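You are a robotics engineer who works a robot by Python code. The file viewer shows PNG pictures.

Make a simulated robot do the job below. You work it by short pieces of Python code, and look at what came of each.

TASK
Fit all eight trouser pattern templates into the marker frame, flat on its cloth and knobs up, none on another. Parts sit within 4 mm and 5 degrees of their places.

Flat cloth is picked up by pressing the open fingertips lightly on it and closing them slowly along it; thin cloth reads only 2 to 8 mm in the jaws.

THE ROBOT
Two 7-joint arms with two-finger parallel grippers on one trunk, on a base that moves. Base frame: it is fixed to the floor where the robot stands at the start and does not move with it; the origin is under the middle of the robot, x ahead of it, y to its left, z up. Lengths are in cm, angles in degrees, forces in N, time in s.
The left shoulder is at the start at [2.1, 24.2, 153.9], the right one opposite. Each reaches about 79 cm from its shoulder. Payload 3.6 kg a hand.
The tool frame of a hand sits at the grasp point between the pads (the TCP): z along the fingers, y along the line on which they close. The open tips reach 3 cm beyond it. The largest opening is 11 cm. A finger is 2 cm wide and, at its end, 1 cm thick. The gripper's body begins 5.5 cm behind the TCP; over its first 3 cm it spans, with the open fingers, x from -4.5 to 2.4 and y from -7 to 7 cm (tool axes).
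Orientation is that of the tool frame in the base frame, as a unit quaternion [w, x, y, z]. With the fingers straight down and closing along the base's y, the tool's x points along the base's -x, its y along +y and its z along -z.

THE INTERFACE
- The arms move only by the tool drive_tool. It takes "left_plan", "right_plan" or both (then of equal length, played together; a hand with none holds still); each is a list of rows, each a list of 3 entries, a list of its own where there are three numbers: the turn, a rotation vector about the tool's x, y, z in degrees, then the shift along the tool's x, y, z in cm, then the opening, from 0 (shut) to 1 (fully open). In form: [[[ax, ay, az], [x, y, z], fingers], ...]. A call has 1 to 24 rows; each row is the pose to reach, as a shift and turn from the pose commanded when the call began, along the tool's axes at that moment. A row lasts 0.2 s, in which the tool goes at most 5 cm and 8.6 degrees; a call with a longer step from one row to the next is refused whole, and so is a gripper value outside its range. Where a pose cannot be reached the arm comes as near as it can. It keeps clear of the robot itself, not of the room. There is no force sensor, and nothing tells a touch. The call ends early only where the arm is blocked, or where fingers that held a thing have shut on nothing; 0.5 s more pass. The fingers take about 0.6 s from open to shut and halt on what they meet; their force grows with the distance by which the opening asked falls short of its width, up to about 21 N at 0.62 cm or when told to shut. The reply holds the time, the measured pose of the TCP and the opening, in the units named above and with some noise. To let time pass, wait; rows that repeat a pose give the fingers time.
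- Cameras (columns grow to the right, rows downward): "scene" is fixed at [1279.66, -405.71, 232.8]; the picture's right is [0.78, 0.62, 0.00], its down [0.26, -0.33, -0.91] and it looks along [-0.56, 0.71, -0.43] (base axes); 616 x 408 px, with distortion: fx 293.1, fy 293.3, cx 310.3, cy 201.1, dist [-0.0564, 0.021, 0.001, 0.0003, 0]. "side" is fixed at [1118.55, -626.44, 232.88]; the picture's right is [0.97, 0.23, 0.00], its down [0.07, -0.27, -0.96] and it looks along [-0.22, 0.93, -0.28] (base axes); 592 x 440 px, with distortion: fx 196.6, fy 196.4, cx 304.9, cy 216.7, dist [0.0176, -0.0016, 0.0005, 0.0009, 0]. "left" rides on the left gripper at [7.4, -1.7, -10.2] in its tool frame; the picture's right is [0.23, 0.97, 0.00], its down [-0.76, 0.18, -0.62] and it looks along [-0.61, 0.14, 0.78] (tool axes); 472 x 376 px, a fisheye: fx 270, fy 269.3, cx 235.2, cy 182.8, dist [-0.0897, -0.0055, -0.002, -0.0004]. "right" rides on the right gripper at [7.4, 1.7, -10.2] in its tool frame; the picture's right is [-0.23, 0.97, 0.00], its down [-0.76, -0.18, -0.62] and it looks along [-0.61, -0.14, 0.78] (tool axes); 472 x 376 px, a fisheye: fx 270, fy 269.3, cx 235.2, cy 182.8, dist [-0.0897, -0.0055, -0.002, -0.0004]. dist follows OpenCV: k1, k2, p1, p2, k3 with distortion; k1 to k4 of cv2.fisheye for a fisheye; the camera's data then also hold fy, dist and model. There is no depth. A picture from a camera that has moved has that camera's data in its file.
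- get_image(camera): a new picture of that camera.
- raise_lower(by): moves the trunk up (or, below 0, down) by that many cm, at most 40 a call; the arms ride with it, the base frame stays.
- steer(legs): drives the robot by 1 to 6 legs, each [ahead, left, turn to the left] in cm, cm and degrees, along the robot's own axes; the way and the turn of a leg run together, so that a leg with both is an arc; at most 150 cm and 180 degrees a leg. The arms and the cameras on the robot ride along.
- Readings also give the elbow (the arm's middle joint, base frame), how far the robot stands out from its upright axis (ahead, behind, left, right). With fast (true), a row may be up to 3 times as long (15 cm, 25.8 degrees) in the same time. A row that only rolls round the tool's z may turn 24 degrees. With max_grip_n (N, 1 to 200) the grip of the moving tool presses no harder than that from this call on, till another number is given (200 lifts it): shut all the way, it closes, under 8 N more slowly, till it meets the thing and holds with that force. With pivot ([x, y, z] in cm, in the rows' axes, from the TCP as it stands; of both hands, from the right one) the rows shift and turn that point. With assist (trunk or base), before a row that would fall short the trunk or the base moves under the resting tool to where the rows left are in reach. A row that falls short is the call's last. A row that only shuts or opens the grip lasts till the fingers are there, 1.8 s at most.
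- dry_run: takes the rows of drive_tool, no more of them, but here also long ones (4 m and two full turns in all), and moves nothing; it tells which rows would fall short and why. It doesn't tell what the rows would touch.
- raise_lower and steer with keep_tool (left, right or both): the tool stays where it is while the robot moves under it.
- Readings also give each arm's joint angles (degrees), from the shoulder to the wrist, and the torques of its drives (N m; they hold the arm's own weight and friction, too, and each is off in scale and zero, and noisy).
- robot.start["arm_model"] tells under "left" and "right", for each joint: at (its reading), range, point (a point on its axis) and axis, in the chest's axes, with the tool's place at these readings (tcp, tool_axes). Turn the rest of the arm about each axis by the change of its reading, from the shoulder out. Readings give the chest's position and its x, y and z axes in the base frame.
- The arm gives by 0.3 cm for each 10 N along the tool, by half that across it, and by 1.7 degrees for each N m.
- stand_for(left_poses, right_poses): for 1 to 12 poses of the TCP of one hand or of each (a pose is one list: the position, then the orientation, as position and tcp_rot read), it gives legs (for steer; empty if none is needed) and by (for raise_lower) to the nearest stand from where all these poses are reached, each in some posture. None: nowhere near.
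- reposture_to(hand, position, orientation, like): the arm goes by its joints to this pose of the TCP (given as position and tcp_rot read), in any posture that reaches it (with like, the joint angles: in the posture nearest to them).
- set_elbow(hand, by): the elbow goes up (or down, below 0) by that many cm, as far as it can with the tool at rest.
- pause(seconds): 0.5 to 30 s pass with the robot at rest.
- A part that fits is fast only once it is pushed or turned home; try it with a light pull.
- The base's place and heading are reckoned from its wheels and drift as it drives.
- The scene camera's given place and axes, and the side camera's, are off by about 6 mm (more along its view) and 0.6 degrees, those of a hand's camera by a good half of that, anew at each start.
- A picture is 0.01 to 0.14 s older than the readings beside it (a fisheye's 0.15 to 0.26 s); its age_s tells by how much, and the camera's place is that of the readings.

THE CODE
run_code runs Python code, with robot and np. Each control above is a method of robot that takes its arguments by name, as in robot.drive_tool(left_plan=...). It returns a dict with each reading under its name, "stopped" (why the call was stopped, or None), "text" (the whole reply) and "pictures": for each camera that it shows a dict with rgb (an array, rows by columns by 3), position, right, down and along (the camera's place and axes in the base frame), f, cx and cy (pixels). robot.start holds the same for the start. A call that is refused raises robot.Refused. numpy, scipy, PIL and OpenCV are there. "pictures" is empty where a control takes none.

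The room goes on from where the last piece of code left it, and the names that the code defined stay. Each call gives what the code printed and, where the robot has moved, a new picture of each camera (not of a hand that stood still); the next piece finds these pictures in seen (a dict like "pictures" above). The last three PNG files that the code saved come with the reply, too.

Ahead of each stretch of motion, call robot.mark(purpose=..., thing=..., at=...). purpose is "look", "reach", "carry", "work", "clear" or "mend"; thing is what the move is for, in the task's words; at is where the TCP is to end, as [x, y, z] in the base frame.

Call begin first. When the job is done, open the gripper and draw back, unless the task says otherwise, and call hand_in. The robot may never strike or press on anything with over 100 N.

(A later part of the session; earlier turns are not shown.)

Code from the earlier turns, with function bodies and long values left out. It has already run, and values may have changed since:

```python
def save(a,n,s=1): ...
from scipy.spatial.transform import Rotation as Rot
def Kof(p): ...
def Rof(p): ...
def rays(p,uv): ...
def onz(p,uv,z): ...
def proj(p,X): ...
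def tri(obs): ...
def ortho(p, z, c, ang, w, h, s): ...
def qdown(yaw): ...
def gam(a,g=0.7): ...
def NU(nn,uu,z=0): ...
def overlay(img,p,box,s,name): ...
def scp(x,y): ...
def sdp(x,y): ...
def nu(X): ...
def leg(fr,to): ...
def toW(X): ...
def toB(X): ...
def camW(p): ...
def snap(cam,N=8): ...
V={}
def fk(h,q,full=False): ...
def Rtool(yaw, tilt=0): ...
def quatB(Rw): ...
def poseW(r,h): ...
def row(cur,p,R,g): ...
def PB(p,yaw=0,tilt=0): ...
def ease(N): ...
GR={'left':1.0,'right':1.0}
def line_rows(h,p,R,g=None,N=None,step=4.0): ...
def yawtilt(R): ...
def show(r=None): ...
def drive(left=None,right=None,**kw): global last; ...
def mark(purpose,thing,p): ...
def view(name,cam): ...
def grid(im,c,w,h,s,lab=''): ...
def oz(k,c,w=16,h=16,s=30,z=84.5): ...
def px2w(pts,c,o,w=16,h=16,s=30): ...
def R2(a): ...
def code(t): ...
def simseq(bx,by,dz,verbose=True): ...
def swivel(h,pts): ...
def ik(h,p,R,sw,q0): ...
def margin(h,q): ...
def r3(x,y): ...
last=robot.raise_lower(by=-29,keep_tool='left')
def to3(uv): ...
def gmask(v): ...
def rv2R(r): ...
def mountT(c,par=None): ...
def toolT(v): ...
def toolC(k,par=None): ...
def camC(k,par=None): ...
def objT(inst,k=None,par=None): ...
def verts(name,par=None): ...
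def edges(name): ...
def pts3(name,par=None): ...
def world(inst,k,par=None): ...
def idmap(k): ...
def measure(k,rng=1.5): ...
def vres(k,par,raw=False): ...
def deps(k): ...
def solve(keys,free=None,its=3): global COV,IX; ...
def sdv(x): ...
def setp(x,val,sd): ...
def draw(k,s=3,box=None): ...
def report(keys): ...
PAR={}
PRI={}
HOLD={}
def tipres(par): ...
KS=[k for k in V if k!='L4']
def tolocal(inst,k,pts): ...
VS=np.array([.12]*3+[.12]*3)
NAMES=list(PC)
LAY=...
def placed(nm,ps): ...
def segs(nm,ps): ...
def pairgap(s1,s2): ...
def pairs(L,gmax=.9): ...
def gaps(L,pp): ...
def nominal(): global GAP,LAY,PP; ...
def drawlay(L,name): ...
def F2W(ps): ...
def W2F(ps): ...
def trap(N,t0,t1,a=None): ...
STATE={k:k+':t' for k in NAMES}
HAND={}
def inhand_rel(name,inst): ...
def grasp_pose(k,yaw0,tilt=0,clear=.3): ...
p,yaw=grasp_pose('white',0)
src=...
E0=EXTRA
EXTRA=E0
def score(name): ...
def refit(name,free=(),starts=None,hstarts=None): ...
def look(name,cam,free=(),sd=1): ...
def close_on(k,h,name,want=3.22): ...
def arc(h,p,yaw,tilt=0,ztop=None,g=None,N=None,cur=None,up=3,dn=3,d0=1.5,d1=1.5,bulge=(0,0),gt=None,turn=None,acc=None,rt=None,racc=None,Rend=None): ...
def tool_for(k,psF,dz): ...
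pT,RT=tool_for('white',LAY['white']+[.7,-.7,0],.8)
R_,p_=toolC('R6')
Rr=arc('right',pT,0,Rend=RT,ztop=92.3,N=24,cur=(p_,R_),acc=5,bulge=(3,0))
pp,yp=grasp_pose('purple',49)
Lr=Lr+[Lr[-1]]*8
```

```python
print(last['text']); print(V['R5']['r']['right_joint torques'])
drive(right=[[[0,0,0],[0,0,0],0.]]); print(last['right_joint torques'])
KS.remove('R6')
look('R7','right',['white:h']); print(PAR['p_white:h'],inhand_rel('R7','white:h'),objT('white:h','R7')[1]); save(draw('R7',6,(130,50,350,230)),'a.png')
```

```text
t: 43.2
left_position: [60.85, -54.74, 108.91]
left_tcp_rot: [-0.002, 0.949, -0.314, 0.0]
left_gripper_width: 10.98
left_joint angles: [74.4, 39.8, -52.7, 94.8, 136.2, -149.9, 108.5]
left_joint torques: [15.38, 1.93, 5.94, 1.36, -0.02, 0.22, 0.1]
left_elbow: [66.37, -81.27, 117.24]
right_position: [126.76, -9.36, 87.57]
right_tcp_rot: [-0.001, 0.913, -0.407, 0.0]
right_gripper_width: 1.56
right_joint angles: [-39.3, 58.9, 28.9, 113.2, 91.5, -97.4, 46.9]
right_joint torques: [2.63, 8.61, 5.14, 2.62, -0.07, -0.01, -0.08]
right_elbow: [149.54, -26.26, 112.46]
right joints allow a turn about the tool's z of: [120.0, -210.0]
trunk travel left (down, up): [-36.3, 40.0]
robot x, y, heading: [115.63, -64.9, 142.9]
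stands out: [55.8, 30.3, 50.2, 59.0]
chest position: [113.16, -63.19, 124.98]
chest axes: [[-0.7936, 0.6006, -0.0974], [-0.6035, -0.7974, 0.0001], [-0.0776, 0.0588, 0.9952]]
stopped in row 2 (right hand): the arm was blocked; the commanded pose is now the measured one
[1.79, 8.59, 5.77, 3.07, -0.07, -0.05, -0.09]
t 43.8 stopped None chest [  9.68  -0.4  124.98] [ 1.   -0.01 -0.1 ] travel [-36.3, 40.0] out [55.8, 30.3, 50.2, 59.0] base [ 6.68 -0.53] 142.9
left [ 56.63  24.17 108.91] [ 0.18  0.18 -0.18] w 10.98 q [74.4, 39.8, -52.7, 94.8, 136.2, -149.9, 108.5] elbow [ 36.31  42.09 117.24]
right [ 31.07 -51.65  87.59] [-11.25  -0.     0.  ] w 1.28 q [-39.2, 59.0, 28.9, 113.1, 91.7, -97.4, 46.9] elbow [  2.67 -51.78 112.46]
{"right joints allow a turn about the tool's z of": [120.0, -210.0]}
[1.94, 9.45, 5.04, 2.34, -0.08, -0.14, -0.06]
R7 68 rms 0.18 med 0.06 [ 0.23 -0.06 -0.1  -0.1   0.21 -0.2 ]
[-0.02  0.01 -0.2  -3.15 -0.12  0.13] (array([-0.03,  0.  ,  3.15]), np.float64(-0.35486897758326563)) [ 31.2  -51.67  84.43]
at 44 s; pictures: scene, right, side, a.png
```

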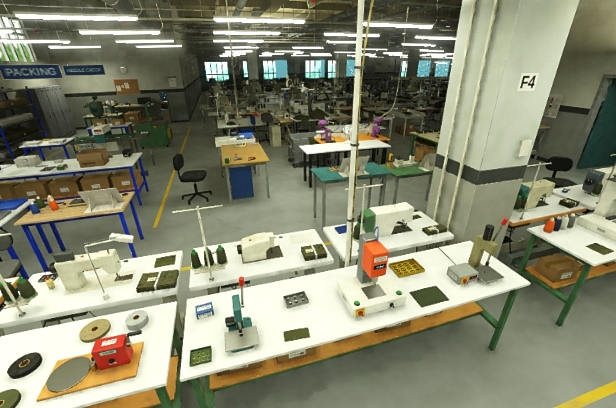

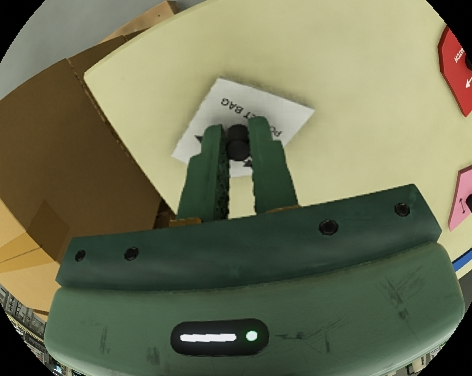

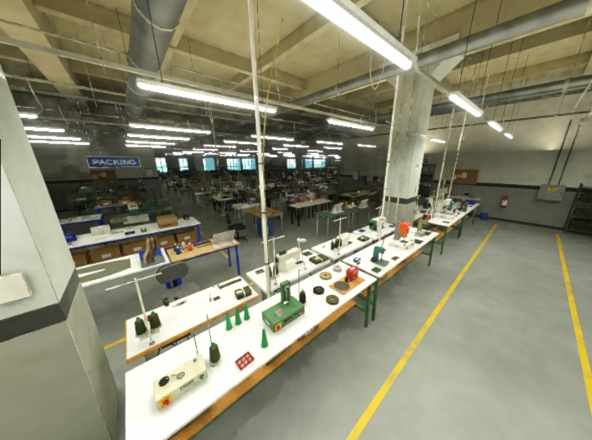

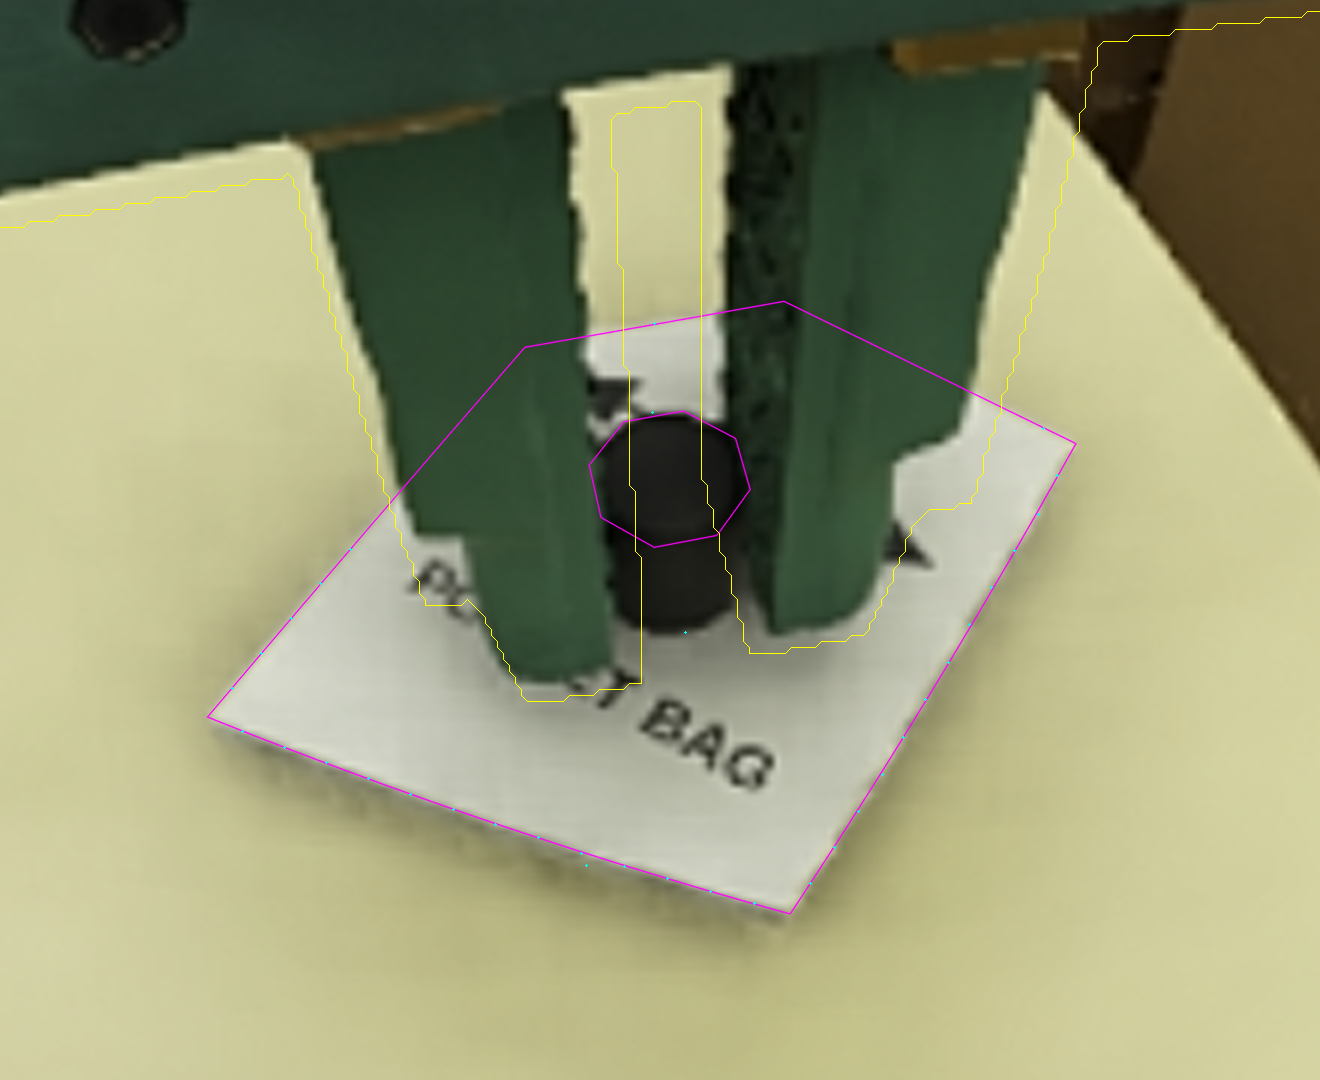

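```python
pT,RT=tool_for('white',LAY['white']+[.7,-.7,0],.8); R_,p_=toolC('R7')
for zt_ in (92.3,91.2):
  for b in (6,9,12,15):
    Rr=arc('right',pT,0,Rend=RT,ztop=zt_,N=24,cur=(p_,R_),acc=5,bulge=(b,-b*.25))
    print(zt_,b,robot.dry_run(left_plan=Lr,right_plan=Rr)['text'][:260])
```

```text
92.3 6 right hand would fall short: row 13, 14, 15, 16, 17, 18, 19, 20, 21, 22, 23, 24 (row 13: joint 1, 2 at its end (1 is at the shoulder); short by 2.8 cm and 2.0 degrees; another posture of the arm reaches the last pose; with assist the robot looks for a place fr
92.3 9 right hand would fall short: row 13, 14, 15, 16, 17, 18, 19, 20, 21, 22, 23, 24 (row 13: joint 1, 2 at its end (1 is at the shoulder); short by 3.3 cm and 3.0 degrees; another posture of the arm reaches the last pose; with assist the robot looks for a place fr
92.3 12 right hand would fall short: row 13, 14, 15, 16, 17, 18, 19, 20, 21, 22, 23, 24 (row 13: joint 1, 2 at its end (1 is at the shoulder); short by 4.3 cm and 3.0 degrees; another posture of the arm reaches the last pose; with assist the robot looks for a place fr
92.3 15 right hand would fall short: row 12, 13, 14, 15, 16, 17, 18, 19, 20, 21, 22, 23, 24 (row 12: joint 1, 2 at its end (1 is at the shoulder); short by 1.5 cm and 1.0 degrees; another posture of the arm reaches the last pose; with assist the robot looks for a plac
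91.2 6 every row is in reach
91.2 9 every row is in reach
91.2 12 every row is in reach
91.2 15 every row is in reach
at 44 s; pictures: scene, side
```

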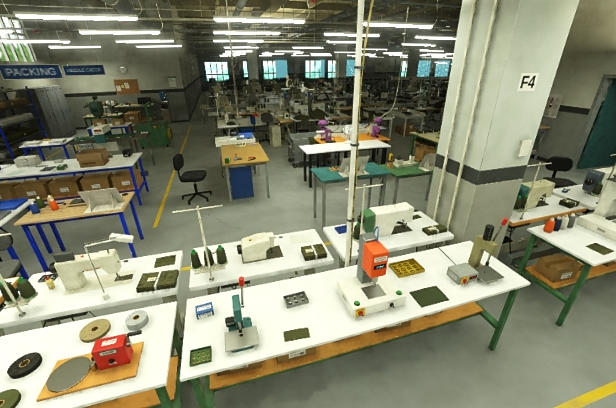

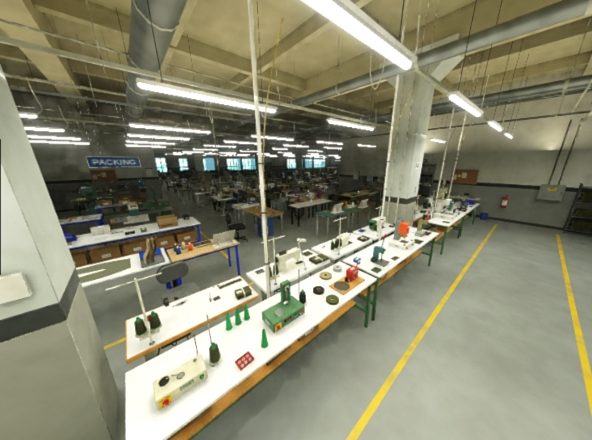

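```python
okz=[]
for zt_ in (90.0,90.3,90.6,90.9,91.2,91.5,91.8):
    Rr=arc('right',pT,0,Rend=RT,ztop=zt_,N=24,cur=(p_,R_),acc=5,bulge=(5,-1))
    t=robot.dry_run(left_plan=Lr,right_plan=Rr)['text'][:40]; print(zt_,t); okz.append(t.startswith('every'))
if all(okz[:5]):
    Rr=arc('right',pT,0,Rend=RT,ztop=90.4,N=24,cur=(p_,R_),acc=5,bulge=(5,-1))
    mark('carry','white template (pocket bag)',tool_for('white',LAY['white'],0)[0])
    drive(Lr,Rr)
    look('R8','right',['white:h']); print(PAR['p_white:h'],inhand_rel('R8','white:h'),objT('white:h','R8')[1]); save(draw('R8'),'a.png')
    look('L8','left'); save(draw('L8'),'b.png')
```

```text
90.0 every row is in reach
90.3 every row is in reach
90.6 every row is in reach
90.9 every row is in reach
91.2 every row is in reach
91.5 every row is in reach
91.8 every row is in reach
t 48.7 stopped stopped in row 23 (right hand): the held thing left the tool; the commanded pose is now the measured one chest [  9.67  -0.42 124.94] [ 1.   -0.01 -0.1 ] travel [-36.3, 40.0] out [45.9, 30.3, 61.7, 30.8] base [ 6.68 -0.53] 142.9
left [34.   46.79 94.65] [49.43  0.1  -0.13] w 3.71 q [33.3, 103.1, -60.0, 123.2, 100.4, -67.1, 94.1] elbow [ 11.13  54.66 129.69]
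right [46.45 12.12 89.9 ] [44.14 -0.02 -0.34] w 0.0 q [51.3, -16.2, -63.3, 67.7, 79.3, -127.4, 67.6] elbow [ 33.45 -13.44 105.55]
{"left joints allow a turn about the tool's z of": [260.0, -80.0], "right joints allow a turn about the tool's z of": [70.0, -240.0], 'stopped in row 23 (right hand)': 'the held thing left the tool; the commanded pose is now the measured one'}
R8 191 rms 0.34 med 0.18 [ 0.48  0.04  0.01 -0.03  0.08 -0.13]
[ 0.03 -0.09  0.96 -3.34  0.04 -0.12] (array([0.08, 0.04, 3.34]), np.float64(0.7974759188655014)) [46.85 12.03 86.61]
L8 115 rms 0.35 med 0.19 [ 0.63  0.25 -0.21 -0.02  0.12 -0.07]
at 49 s; pictures: scene, right, left, side, a.png, b.png
```

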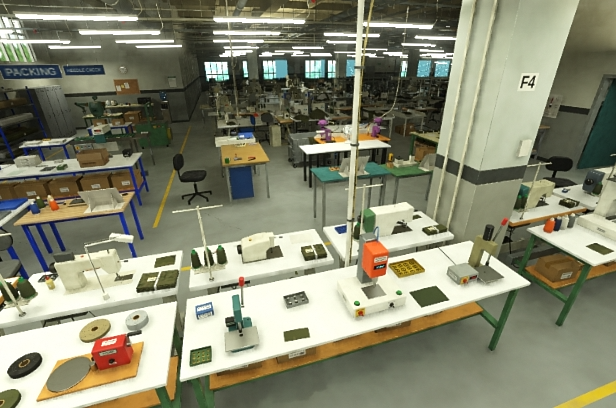

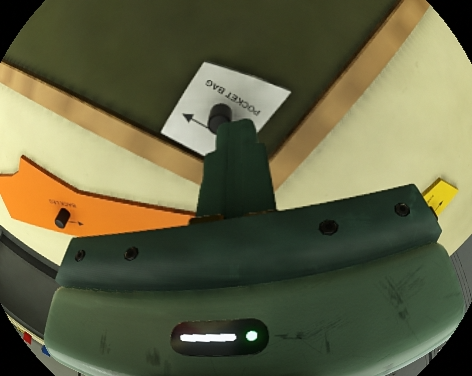

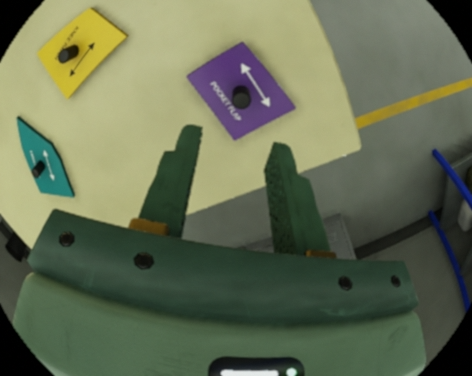

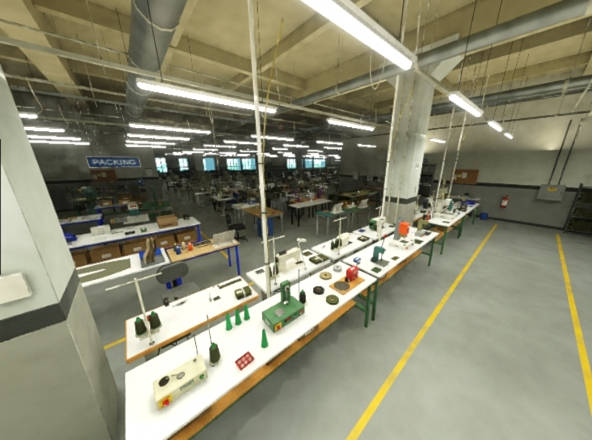

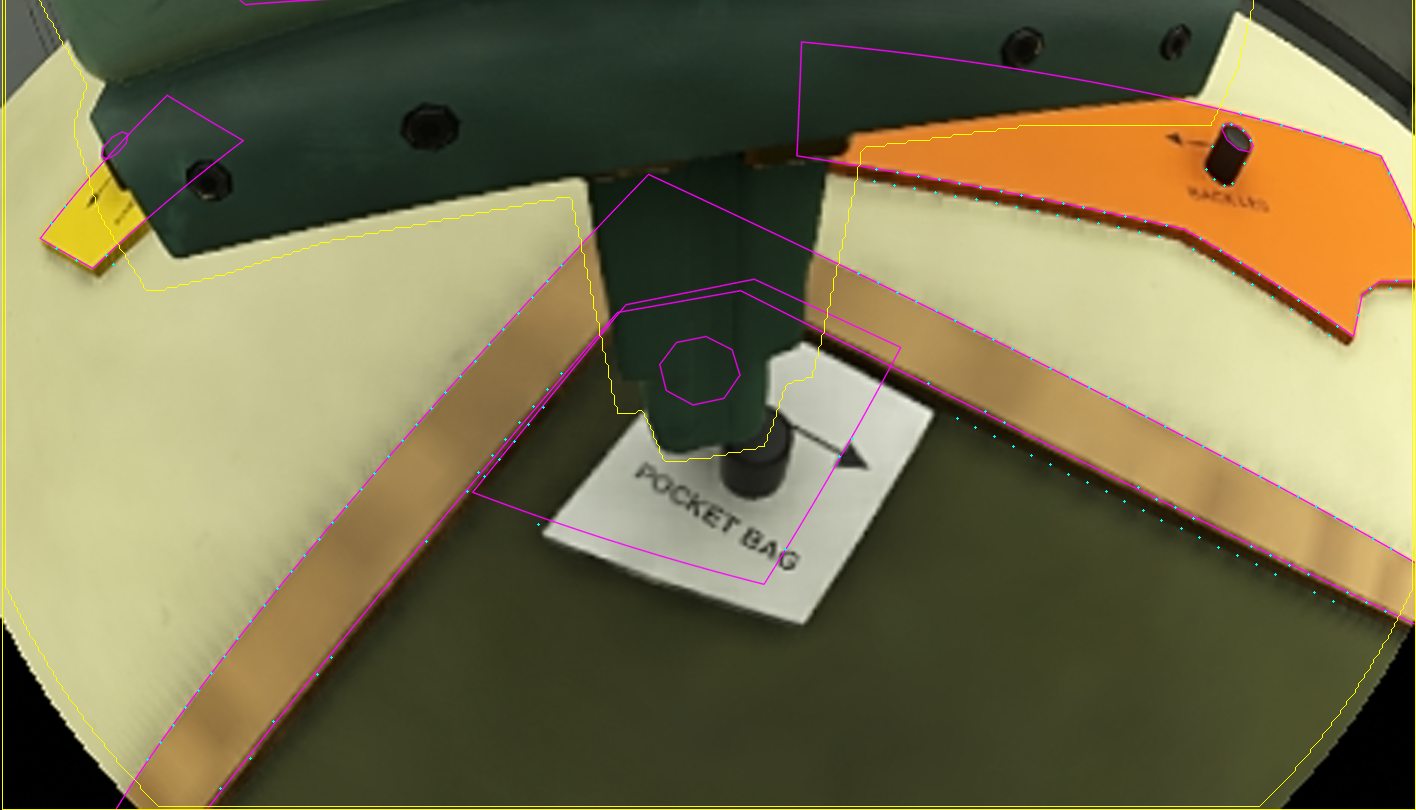

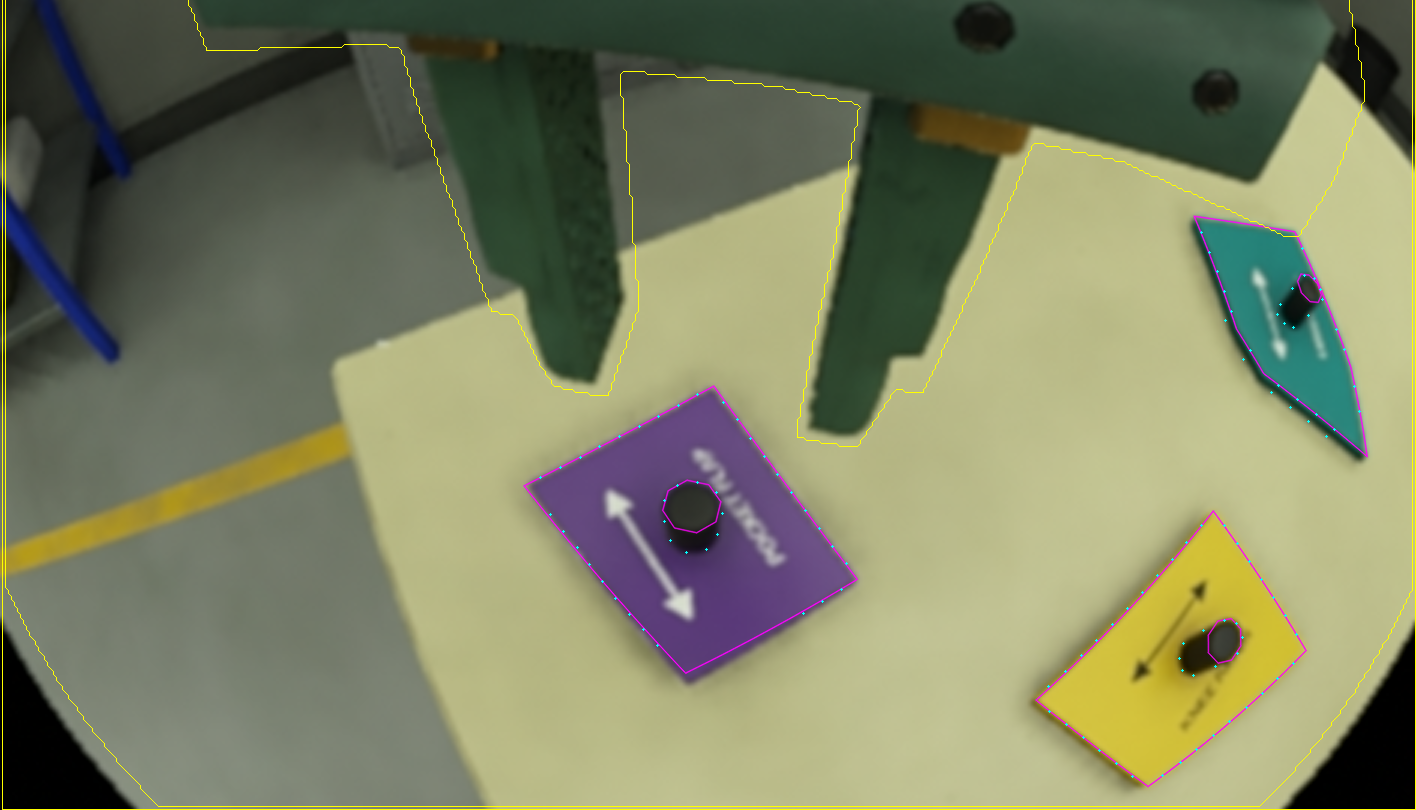

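```python
def kabsch2(A,B):
    a,b=A.mean(0),B.mean(0); H=(A-a).T@(B-b); th=np.degrees(np.arctan2(H[0,1]-H[1,0],H[0,0]+H[1,1])); return np.array([*(b-R2(th)@a),th])
zt,th,zf,zc,hk,rk=PAR['z']
B=onz(camC('R8'),[r3(x,y+318) for x,y in [(544,533),(803,623),(934,413),(803,342)]],zt+zc+th)[:,:2]
ps=kabsch2(verts('white')[:4],B); print(ps,B-placed('white',ps)[:4])
STATE['white']='white:f0'; setp('p_white:f0',ps,np.array([1,1,10])); V['R8']['inst']=list(STATE.values())
PRI['v_R8']=(np.zeros(6),VS*3);PRI['v_L8']=(np.zeros(6),VS*3)
refit('R8',['white:f0'])
w=verts('purple').copy(); w2=tolocal('purple:t','L8',[(x,y+318) for x,y in [(526,487),(689,686),(857,580),(714,387)]])
for x in w2: w[np.linalg.norm(w-x,axis=1).argmin()]=x
print(w-verts('purple')); setp('s_purple',w,.1)
def full(n=2):
    for rep in range(n):
        for k in KS: measure(k,1.1)
        solve(KS,its=2)
    for x in('z','frame','p_frame','m_left','m_right','tip'): print(x,PAR[x])
full(3); report(KS)
print(W2F(PAR['p_white:f0'])-LAY['white'],inhand_rel('R8','white:f0'))
save(draw('R8',5,(100,20,380,220)),'a.png');save(draw('L8'),'b.png'); save(gam(V['R8']['rgb'].astype(float),.5)[90:230,170:310][::-1,::-1],'c.png',7)
```

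```text
[ 47.11  10.92 -93.03] [[ 0.05 -0.07]
 [ 0.02  0.04]
 [-0.05  0.01]
 [-0.02  0.02]]
R8 222 rms 0.28 med 0.16 [ 0.46  0.02  0.04 -0.    0.12 -0.09]
[[-0.05  0.01]
 [-0.08 -0.03]
 [-0.36  0.11]
 [-0.03  0.01]]
z [83.75  0.53  1.05  0.34  1.74  0.65]
frame [34.24 20.31  2.    2.07  2.09]
p_frame [ 40.43  -1.38 -91.29]
m_left [-0.12  0.24  0.63  0.55  0.35  0.35]
m_right [-0.4  -0.26 -0.   -0.02 -0.07 -0.29]
tip [0.92 5.54 2.86]
L0 194 rms 0.29 med 0.16 [ 0.14  0.13  0.04 -0.01 -0.06 -0.06]
R0 73 rms 0.22 med 0.08 [-0.15  0.    0.09  0.06 -0.11  0.06]
L1 179 rms 0.23 med 0.09 [-0.11  0.02 -0.16  0.01  0.02  0.03]
R1 197 rms 0.21 med 0.11 [ 0.13 -0.15 -0.03 -0.03  0.01  0.01]
L2 142 rms 0.22 med 0.07 [-0.2   0.   -0.01 -0.01  0.07 -0.05]
R2 202 rms 0.16 med 0.07 [-0.19  0.03  0.06  0.07 -0.04 -0.05]
R3 137 rms 0.20 med 0.06 [ 0.1   0.37 -0.04  0.55 -0.51 -0.68]
R4 106 rms 0.12 med 0.05 [ 0.14 -0.06 -0.04 -0.05  0.03 -0.1 ]
R5 78 rms 0.25 med 0.09 [0.13 0.01 0.17 0.1  0.15 0.23]
R7 56 rms 0.18 med 0.08 [ 0.19 -0.04 -0.09 -0.08  0.15 -0.15]
R8 226 rms 0.21 med 0.07 [ 0.41  0.    0.01 -0.01  0.1  -0.09]
L8 121 rms 0.19 med 0.06 [ 0.5   0.21 -0.21 -0.09  0.03 -0.07]
[ 1.83 -0.28 -1.71] (array([ 0.59, -0.93,  5.34]), np.float64(-2.040304323970787))
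at 49 s; pictures: a.png, b.png, c.png
```

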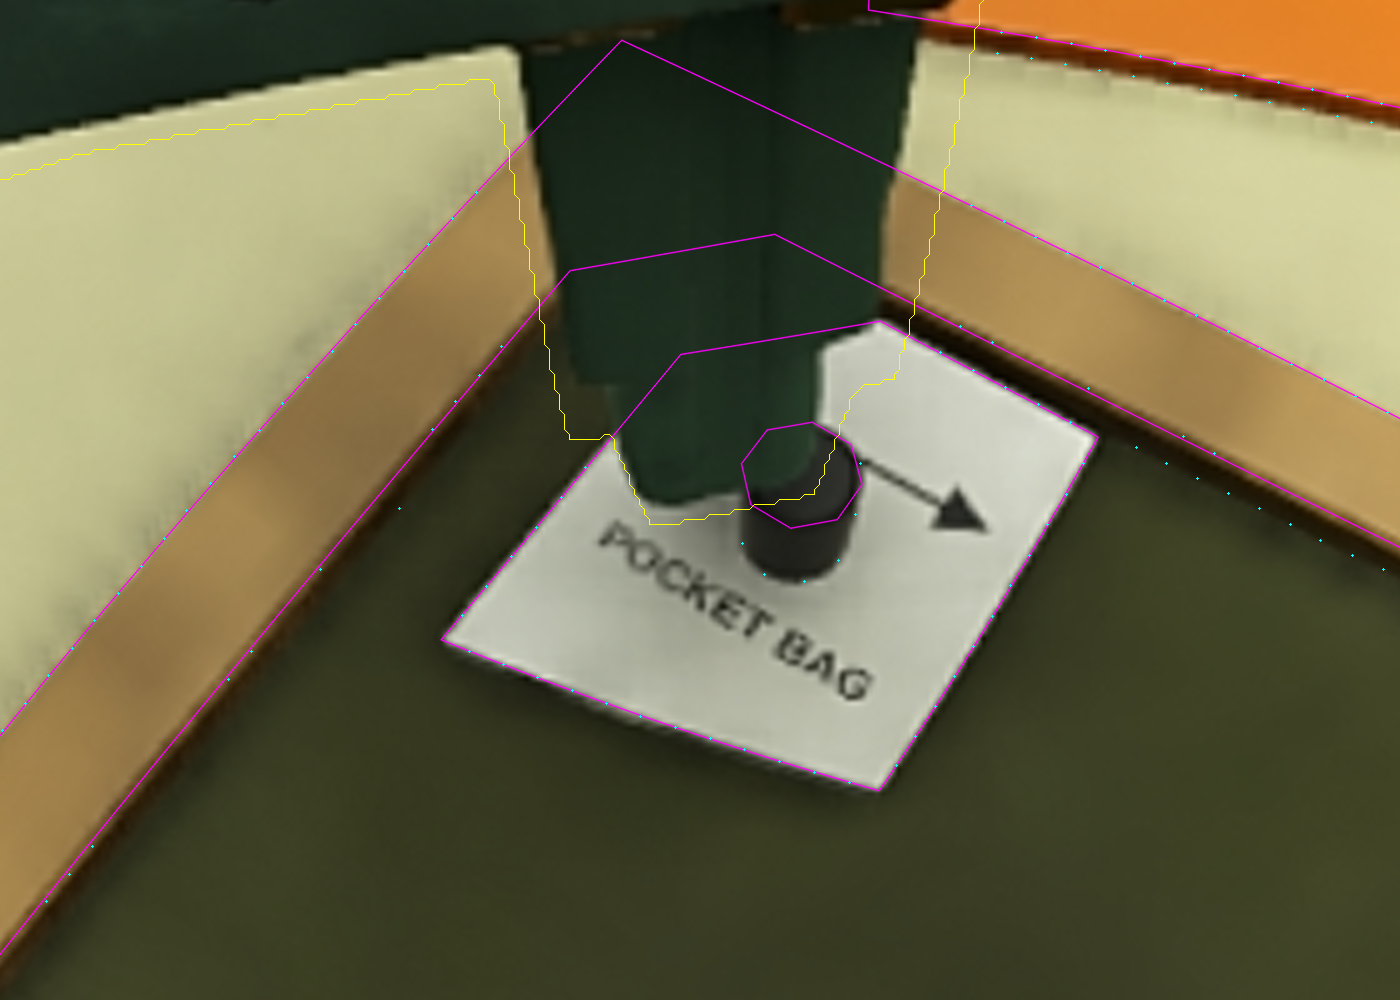

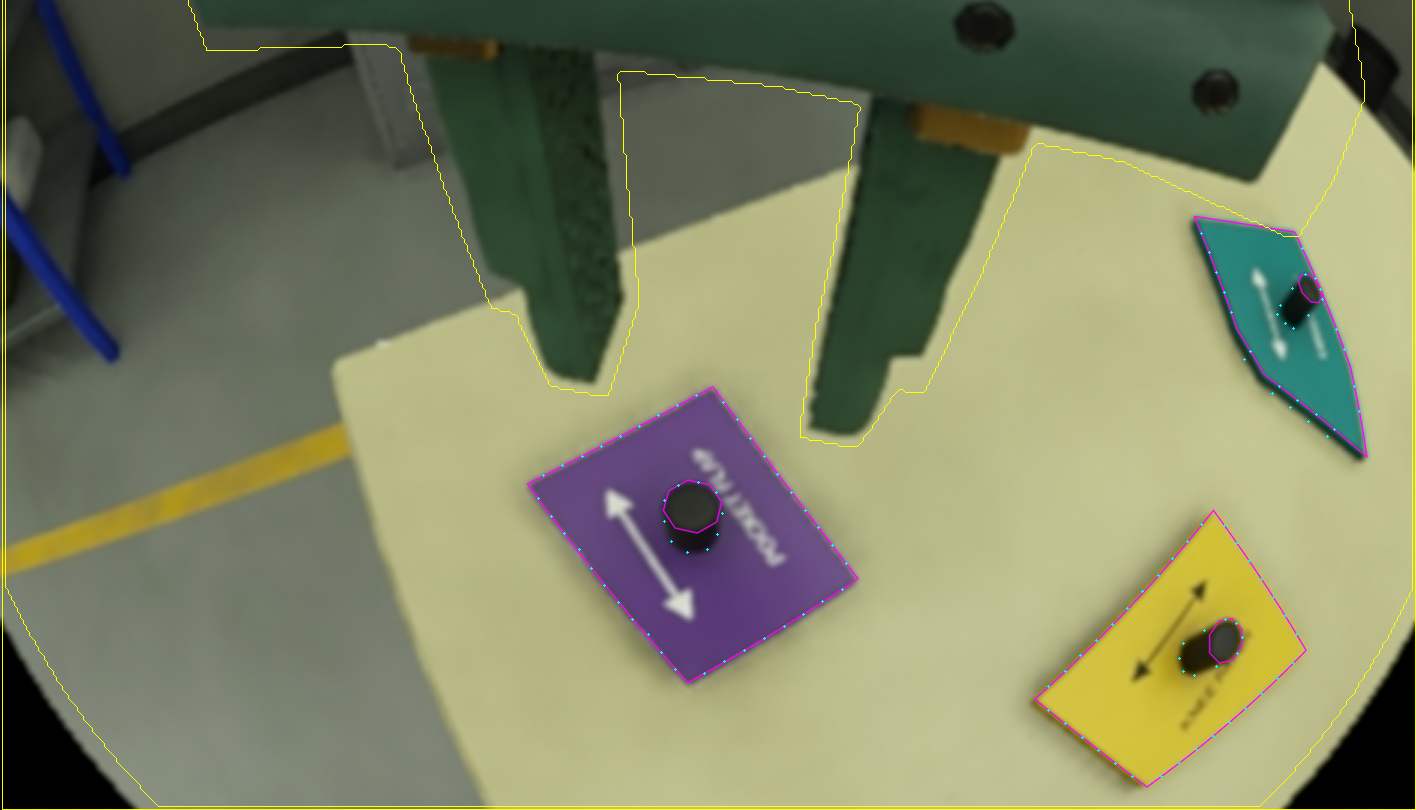

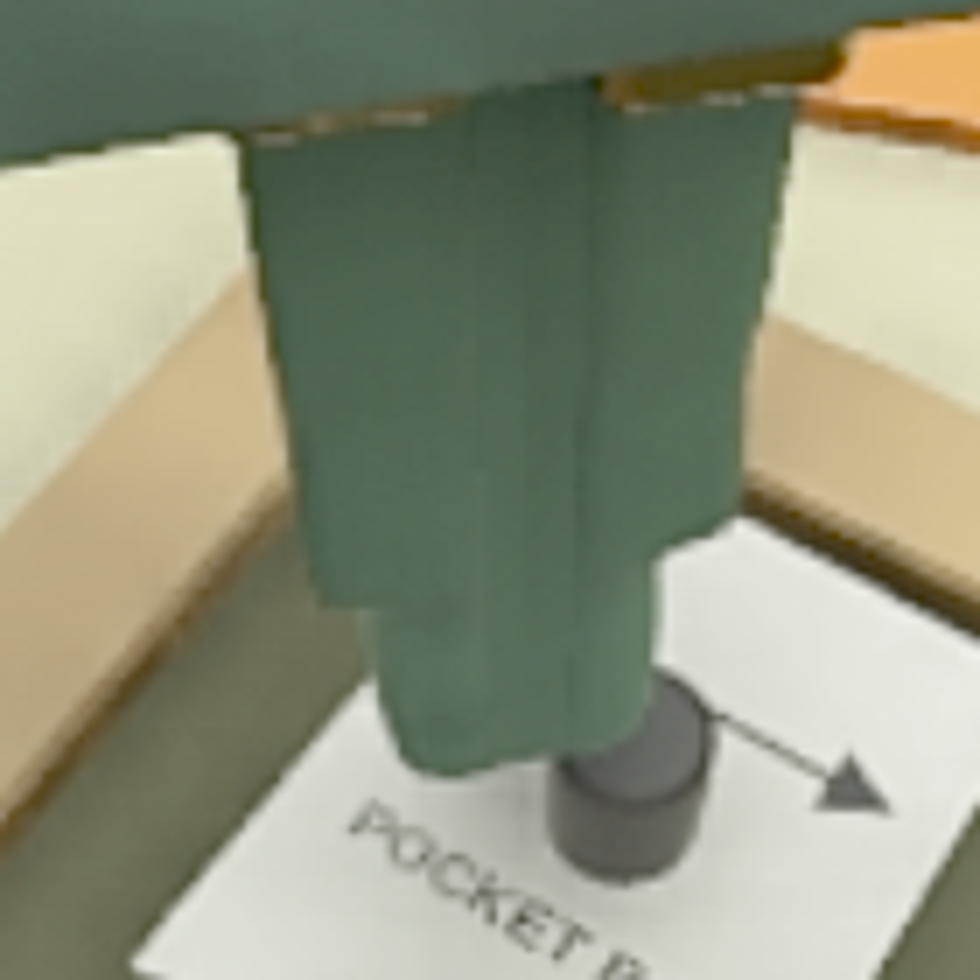

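```python
def grasp_pose(k,yaw0,tilt=0,clear=.35,snapyaw=True):
    i=STATE[k]; R,p=objT(i); a=PAR['p_'+i][2]; yaw=a+45*round((yaw0-a)/45) if snapyaw else yaw0; Rt=Rtool(yaw,tilt)
    c=p+[0,0,clear+.93*abs(np.sin(np.radians(tilt)))+.7]; return c-Rt[:,2]*(PAR['tip'][2]-.7),yaw
def cur_of(name): R,p=toolC(name); return p,R
def close_on(k,h,name,tag=':h'):
    R,p=toolC(name); Ro,po=objT(STATE[k])
    drive(**{h:[[[0,0,0],[0,0,0],0.]]})
    i=k+tag; HOLD[i]=R.T@Ro; HAND[i]=h; STATE[k]=i
    l=R.T@(po-p); l[1]=0; l=HOLD[i].T@l; setp('p_'+i,[l[0],l[1],0,l[2],0,0],np.array([.2,.2,3,.15,.6,.6]))
p,yaw=grasp_pose('white',44)
mark('mend','white template (pocket bag)',p)
drive(right=arc('right',p,yaw,ztop=90.0,g=.3,N=6,cur=cur_of('R8'),d0=0,d1=3,up=2,dn=3,gt=(0,2)))
look('R9','right',['white:f0'],sd=2); print(inhand_rel('R9','white:f0'),W2F(PAR['p_white:f0'])-LAY['white']); save(draw('R9',5,(100,20,380,220)),'a.png')
```

```text
t 50.3 stopped None chest [  9.63  -0.33 125.13] [ 1.   -0.01 -0.1 ] travel [-36.3, 40.0] out [46.1, 30.3, 61.6, 30.7] base [ 6.68 -0.53] 142.9
left [33.96 46.75 94.69] [49.43  0.22 -0.14] w 3.71 q [33.3, 103.1, -60.0, 123.1, 100.4, -67.1, 94.1] elbow [ 11.13  54.66 129.69]
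right [46.64 11.13 87.9 ] [42.07 -0.11  0.01] w 3.24 q [49.8, -14.5, -63.5, 67.3, 76.7, -123.9, 66.2] elbow [ 33.02 -14.3  104.75]
{"right joints allow a turn about the tool's z of": [70.0, -240.0]}
R9 218 rms 0.29 med 0.09 [ 0.44 -0.05 -0.07 -0.11  0.1  -0.06]
(array([ 0.14, -0.05,  3.24]), np.float64(0.05092203187243172)) [ 1.82 -0.27 -1.73]
at 50 s; pictures: scene, right, side, a.png
```

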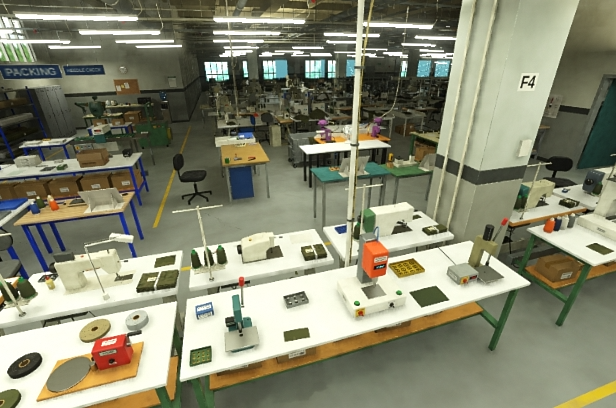

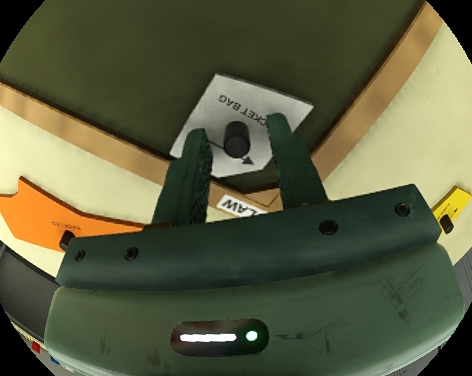

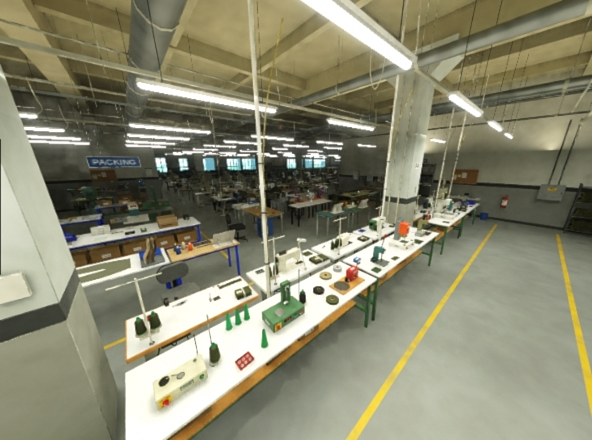

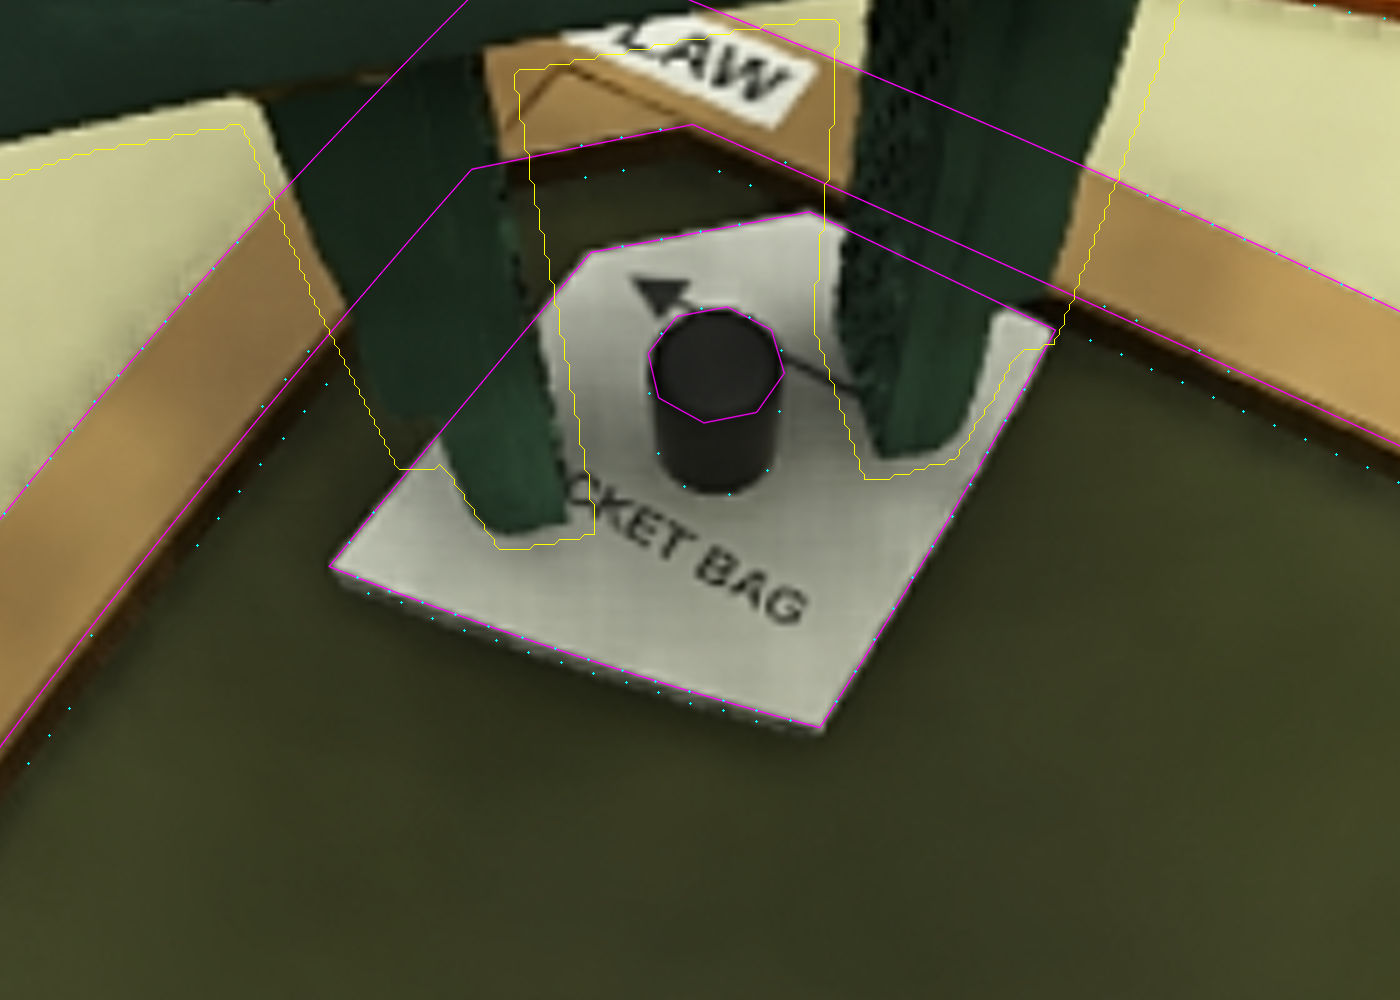

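```python
OFF={'right':PAR['v_R9'].copy(),'left':PAR['v_L8'].copy()}
def look(name,cam,free=(),sd=1):
    view(name,cam); V[name]['inst']=[i for i in STATE.values() if ':h' not in i or HAND[i]==cam]; setp('v_'+name,OFF[cam]*[1,1,0,0,0,0],VS*np.array([2,2,1,1.5,1.5,2])*sd)
    refit(name,free); OFF[cam]=PAR['v_'+name].copy()
    if name not in KS: KS.append(name)
def where(k,name):
    R,p=objT(STATE[k],name); ps=W2F([p[0],p[1],np.degrees(np.arctan2(R[1,0],R[0,0]))]); zt,th,zf,zc,hk,rk=PAR['z']
    print(k,'off place',ps-LAY[k],'above cloth %.2f'%(p[2]-zt-zc-th),'slope',np.degrees(R[2,:2]),'hold',PAR['p_'+STATE[k]]); return ps
close_on('white','right','R9',':h1')
look('R10','right',['white:h1']); where('white','R10')
pT,RT=tool_for('white',LAY['white']+[.3,-.25,0],.4)
mark('carry','white template (pocket bag)',tool_for('white',LAY['white'],0)[0])
drive(right=arc('right',pT,0,Rend=RT,ztop=pT[2],N=5,cur=cur_of('R10'),up=2,d0=1,d1=0))
def rehold(k,tag):
    o=STATE[k]; i=k+tag; HOLD[i]=HOLD[o]; HAND[i]=HAND[o]; STATE[k]=i; setp('p_'+i,PAR['p_'+o],np.array([.2,.2,3,.3,1,1]))
rehold('white',':h2')
look('R11','right',['white:h2']); where('white','R11'); save(draw('R11',5,(100,20,380,220)),'a.png')
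```

```text
t 50.8 stopped None chest [  9.61  -0.32 125.13] [ 1.   -0.01 -0.1 ] travel [-36.3, 40.0] out [46.0, 30.3, 61.7, 30.7] base [ 6.68 -0.53] 142.9
left [33.87 46.67 94.6 ] [49.43  0.22 -0.14] w 3.71 q [33.3, 103.1, -60.0, 123.1, 100.4, -67.1, 94.1] elbow [ 11.13  54.66 129.69]
right [46.6  11.12 87.93] [42.07  0.01  0.11] w 1.28 q [49.7, -14.3, -63.4, 67.6, 76.8, -124.0, 66.3] elbow [ 33.08 -14.43 104.3 ]
{"right joints allow a turn about the tool's z of": [70.0, -240.0]}
R10 202 rms 0.27 med 0.06 [ 0.46  0.02 -0.09  0.01 -0.03 -0.08]
white off place [ 1.76 -0.38 -1.61] above cloth -0.00 slope [-0.43  0.24] hold [ 0.1  -0.11  0.06 -3.28  0.19  0.12]
t 52.3 stopped None chest [  9.66  -0.29 125.12] [ 1.   -0.01 -0.1 ] travel [-36.3, 40.0] out [46.5, 30.3, 61.7, 30.8] base [ 6.68 -0.53] 142.9
left [33.91 46.7  94.59] [49.43  0.22 -0.14] w 3.71 q [33.3, 103.1, -60.0, 123.1, 100.5, -67.1, 94.1] elbow [ 10.96  54.47 129.64]
right [47.   12.34 88.06] [43.91 -0.14 -0.34] w 1.28 q [51.2, -17.1, -63.8, 63.0, 75.4, -121.6, 62.6] elbow [ 33.09 -13.06 105.42]
{"right joints allow a turn about the tool's z of": [60.0, -230.0]}
R11 208 rms 0.24 med 0.07 [ 0.49  0.03 -0.18  0.03  0.14  0.08]
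white off place [0.48 0.01 0.3 ] above cloth 0.05 slope [-0.17  0.25] hold [ 0.11 -0.11  0.07 -3.28  0.14  0.16]
at 52 s; pictures: scene, right, side, a.png
```

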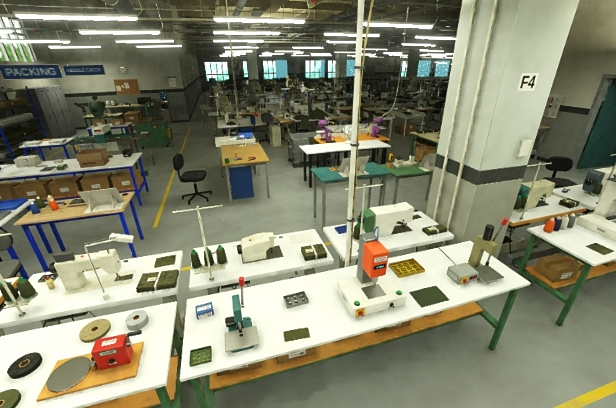

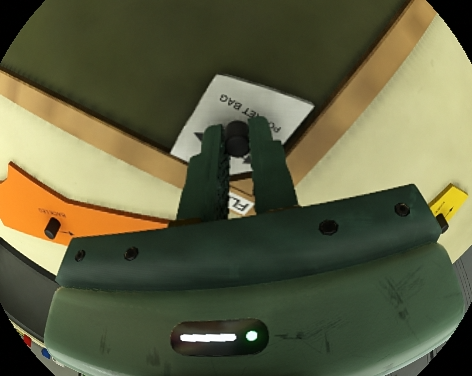

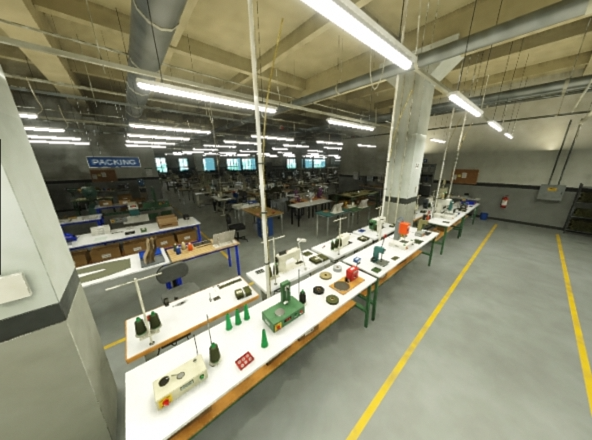

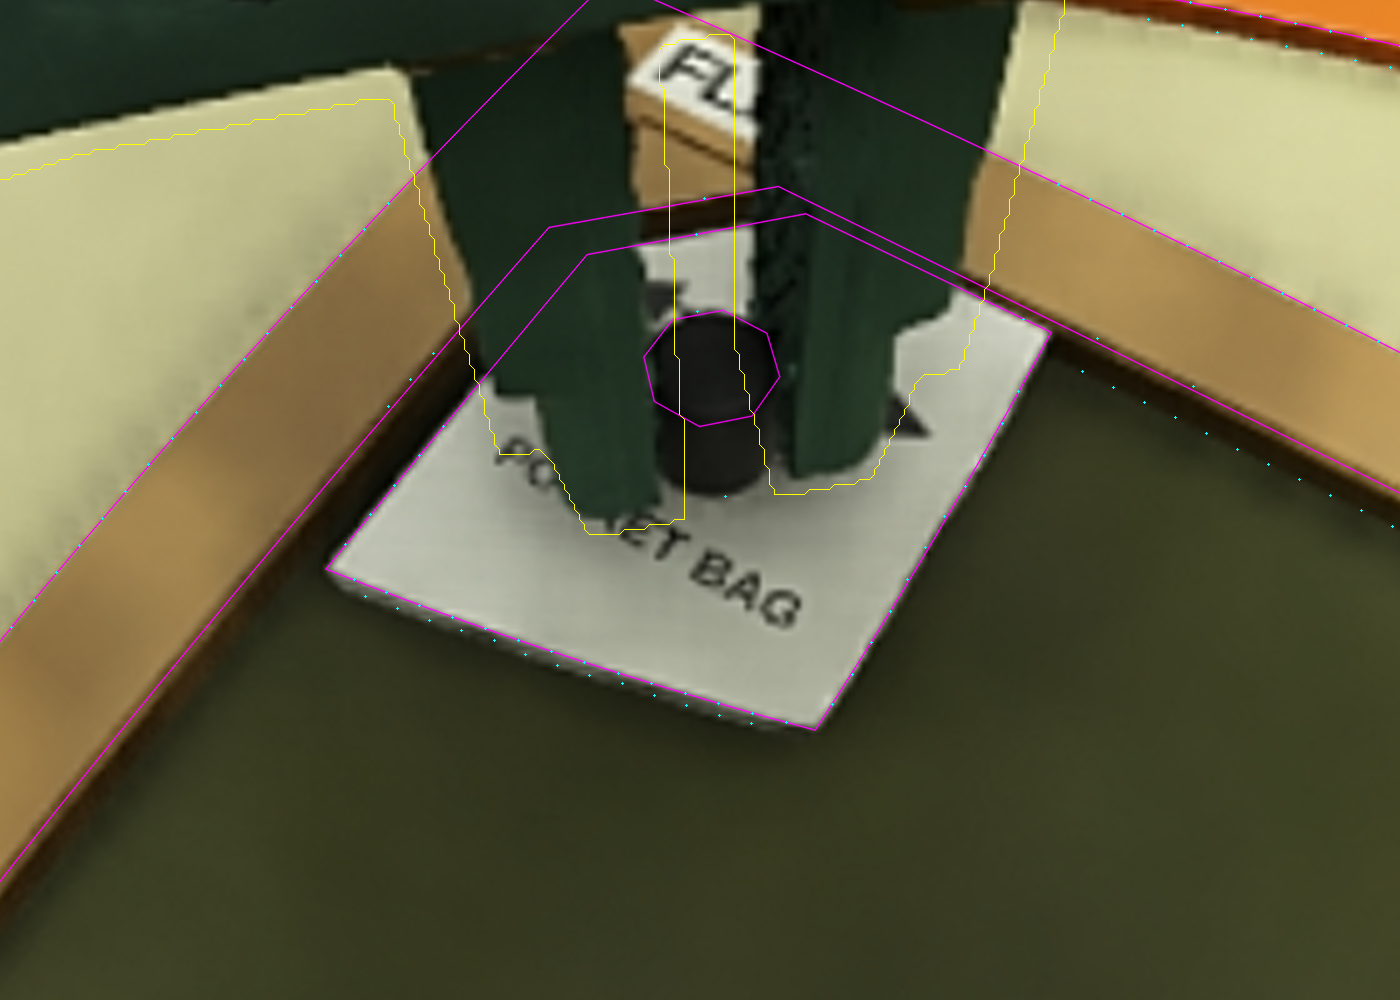

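```python
LOG=[]
def fine(k,h,name,off,dz,N=3,**kw):
    pT,RT=tool_for(k,LAY[k]+np.array(off),dz); c=cur_of(name); q0=np.array(last[h+'_joint angles'])
    rows=arc(h,pT,0,Rend=RT,N=N,cur=c,**kw); drive(**{h:rows}); LOG.append((name,h,pT,RT,q0,np.array(last[h+'_joint angles'])))
nominal(); print(GAP,{k:v for k,v in LAY.items()})
fine('white','right','R11',[-.08,.05,0],0.02)
look('R12','right',['white:h2']); where('white','R12'); save(draw('R12',5,(100,20,380,220)),'a.png')
```

```text
[0.18 0.13] {'white': array([-14.28,   6.62,  -0.02]), 'orange': array([ 3.82,  6.16, -0.07]), 'red': array([-13.25,   0.19,  -0.09]), 'yellow': array([-5.2 ,  0.55,  0.14]), 'pink': array([ 2.49, -1.1 , -0.18]), 'teal': array([12.44, -1.52, -0.58]), 'blue': array([-4.27, -6.79,  0.06]), 'purple': array([13.66, -7.29, -0.14])}
t 53.1 stopped None chest [  9.61  -0.33 125.13] [ 1.   -0.01 -0.1 ] travel [-36.3, 40.0] out [46.6, 30.3, 61.7, 30.9] base [ 6.68 -0.53] 142.9
left [33.89 46.67 94.61] [49.43  0.22 -0.14] w 3.71 q [33.3, 103.1, -60.0, 123.1, 100.4, -67.1, 94.1] elbow [ 10.71  54.67 129.73]
right [47.24 12.73 88.05] [43.91 -0.12 -0.11] w 1.28 q [51.6, -17.9, -63.7, 61.4, 75.0, -120.7, 61.9] elbow [ 32.8  -12.81 105.88]
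{"right joints allow a turn about the tool's z of": [50.0, -230.0]}
R12 220 rms 0.31 med 0.08 [ 0.55 -0.04 -0.14  0.07 -0.04  0.03]
white off place [0.2  0.14 0.19] above cloth 0.01 slope [-0.32  0.35] hold [ 0.11 -0.1   0.01 -3.28  0.26  0.25]
at 53 s; pictures: scene, side, a.png
```

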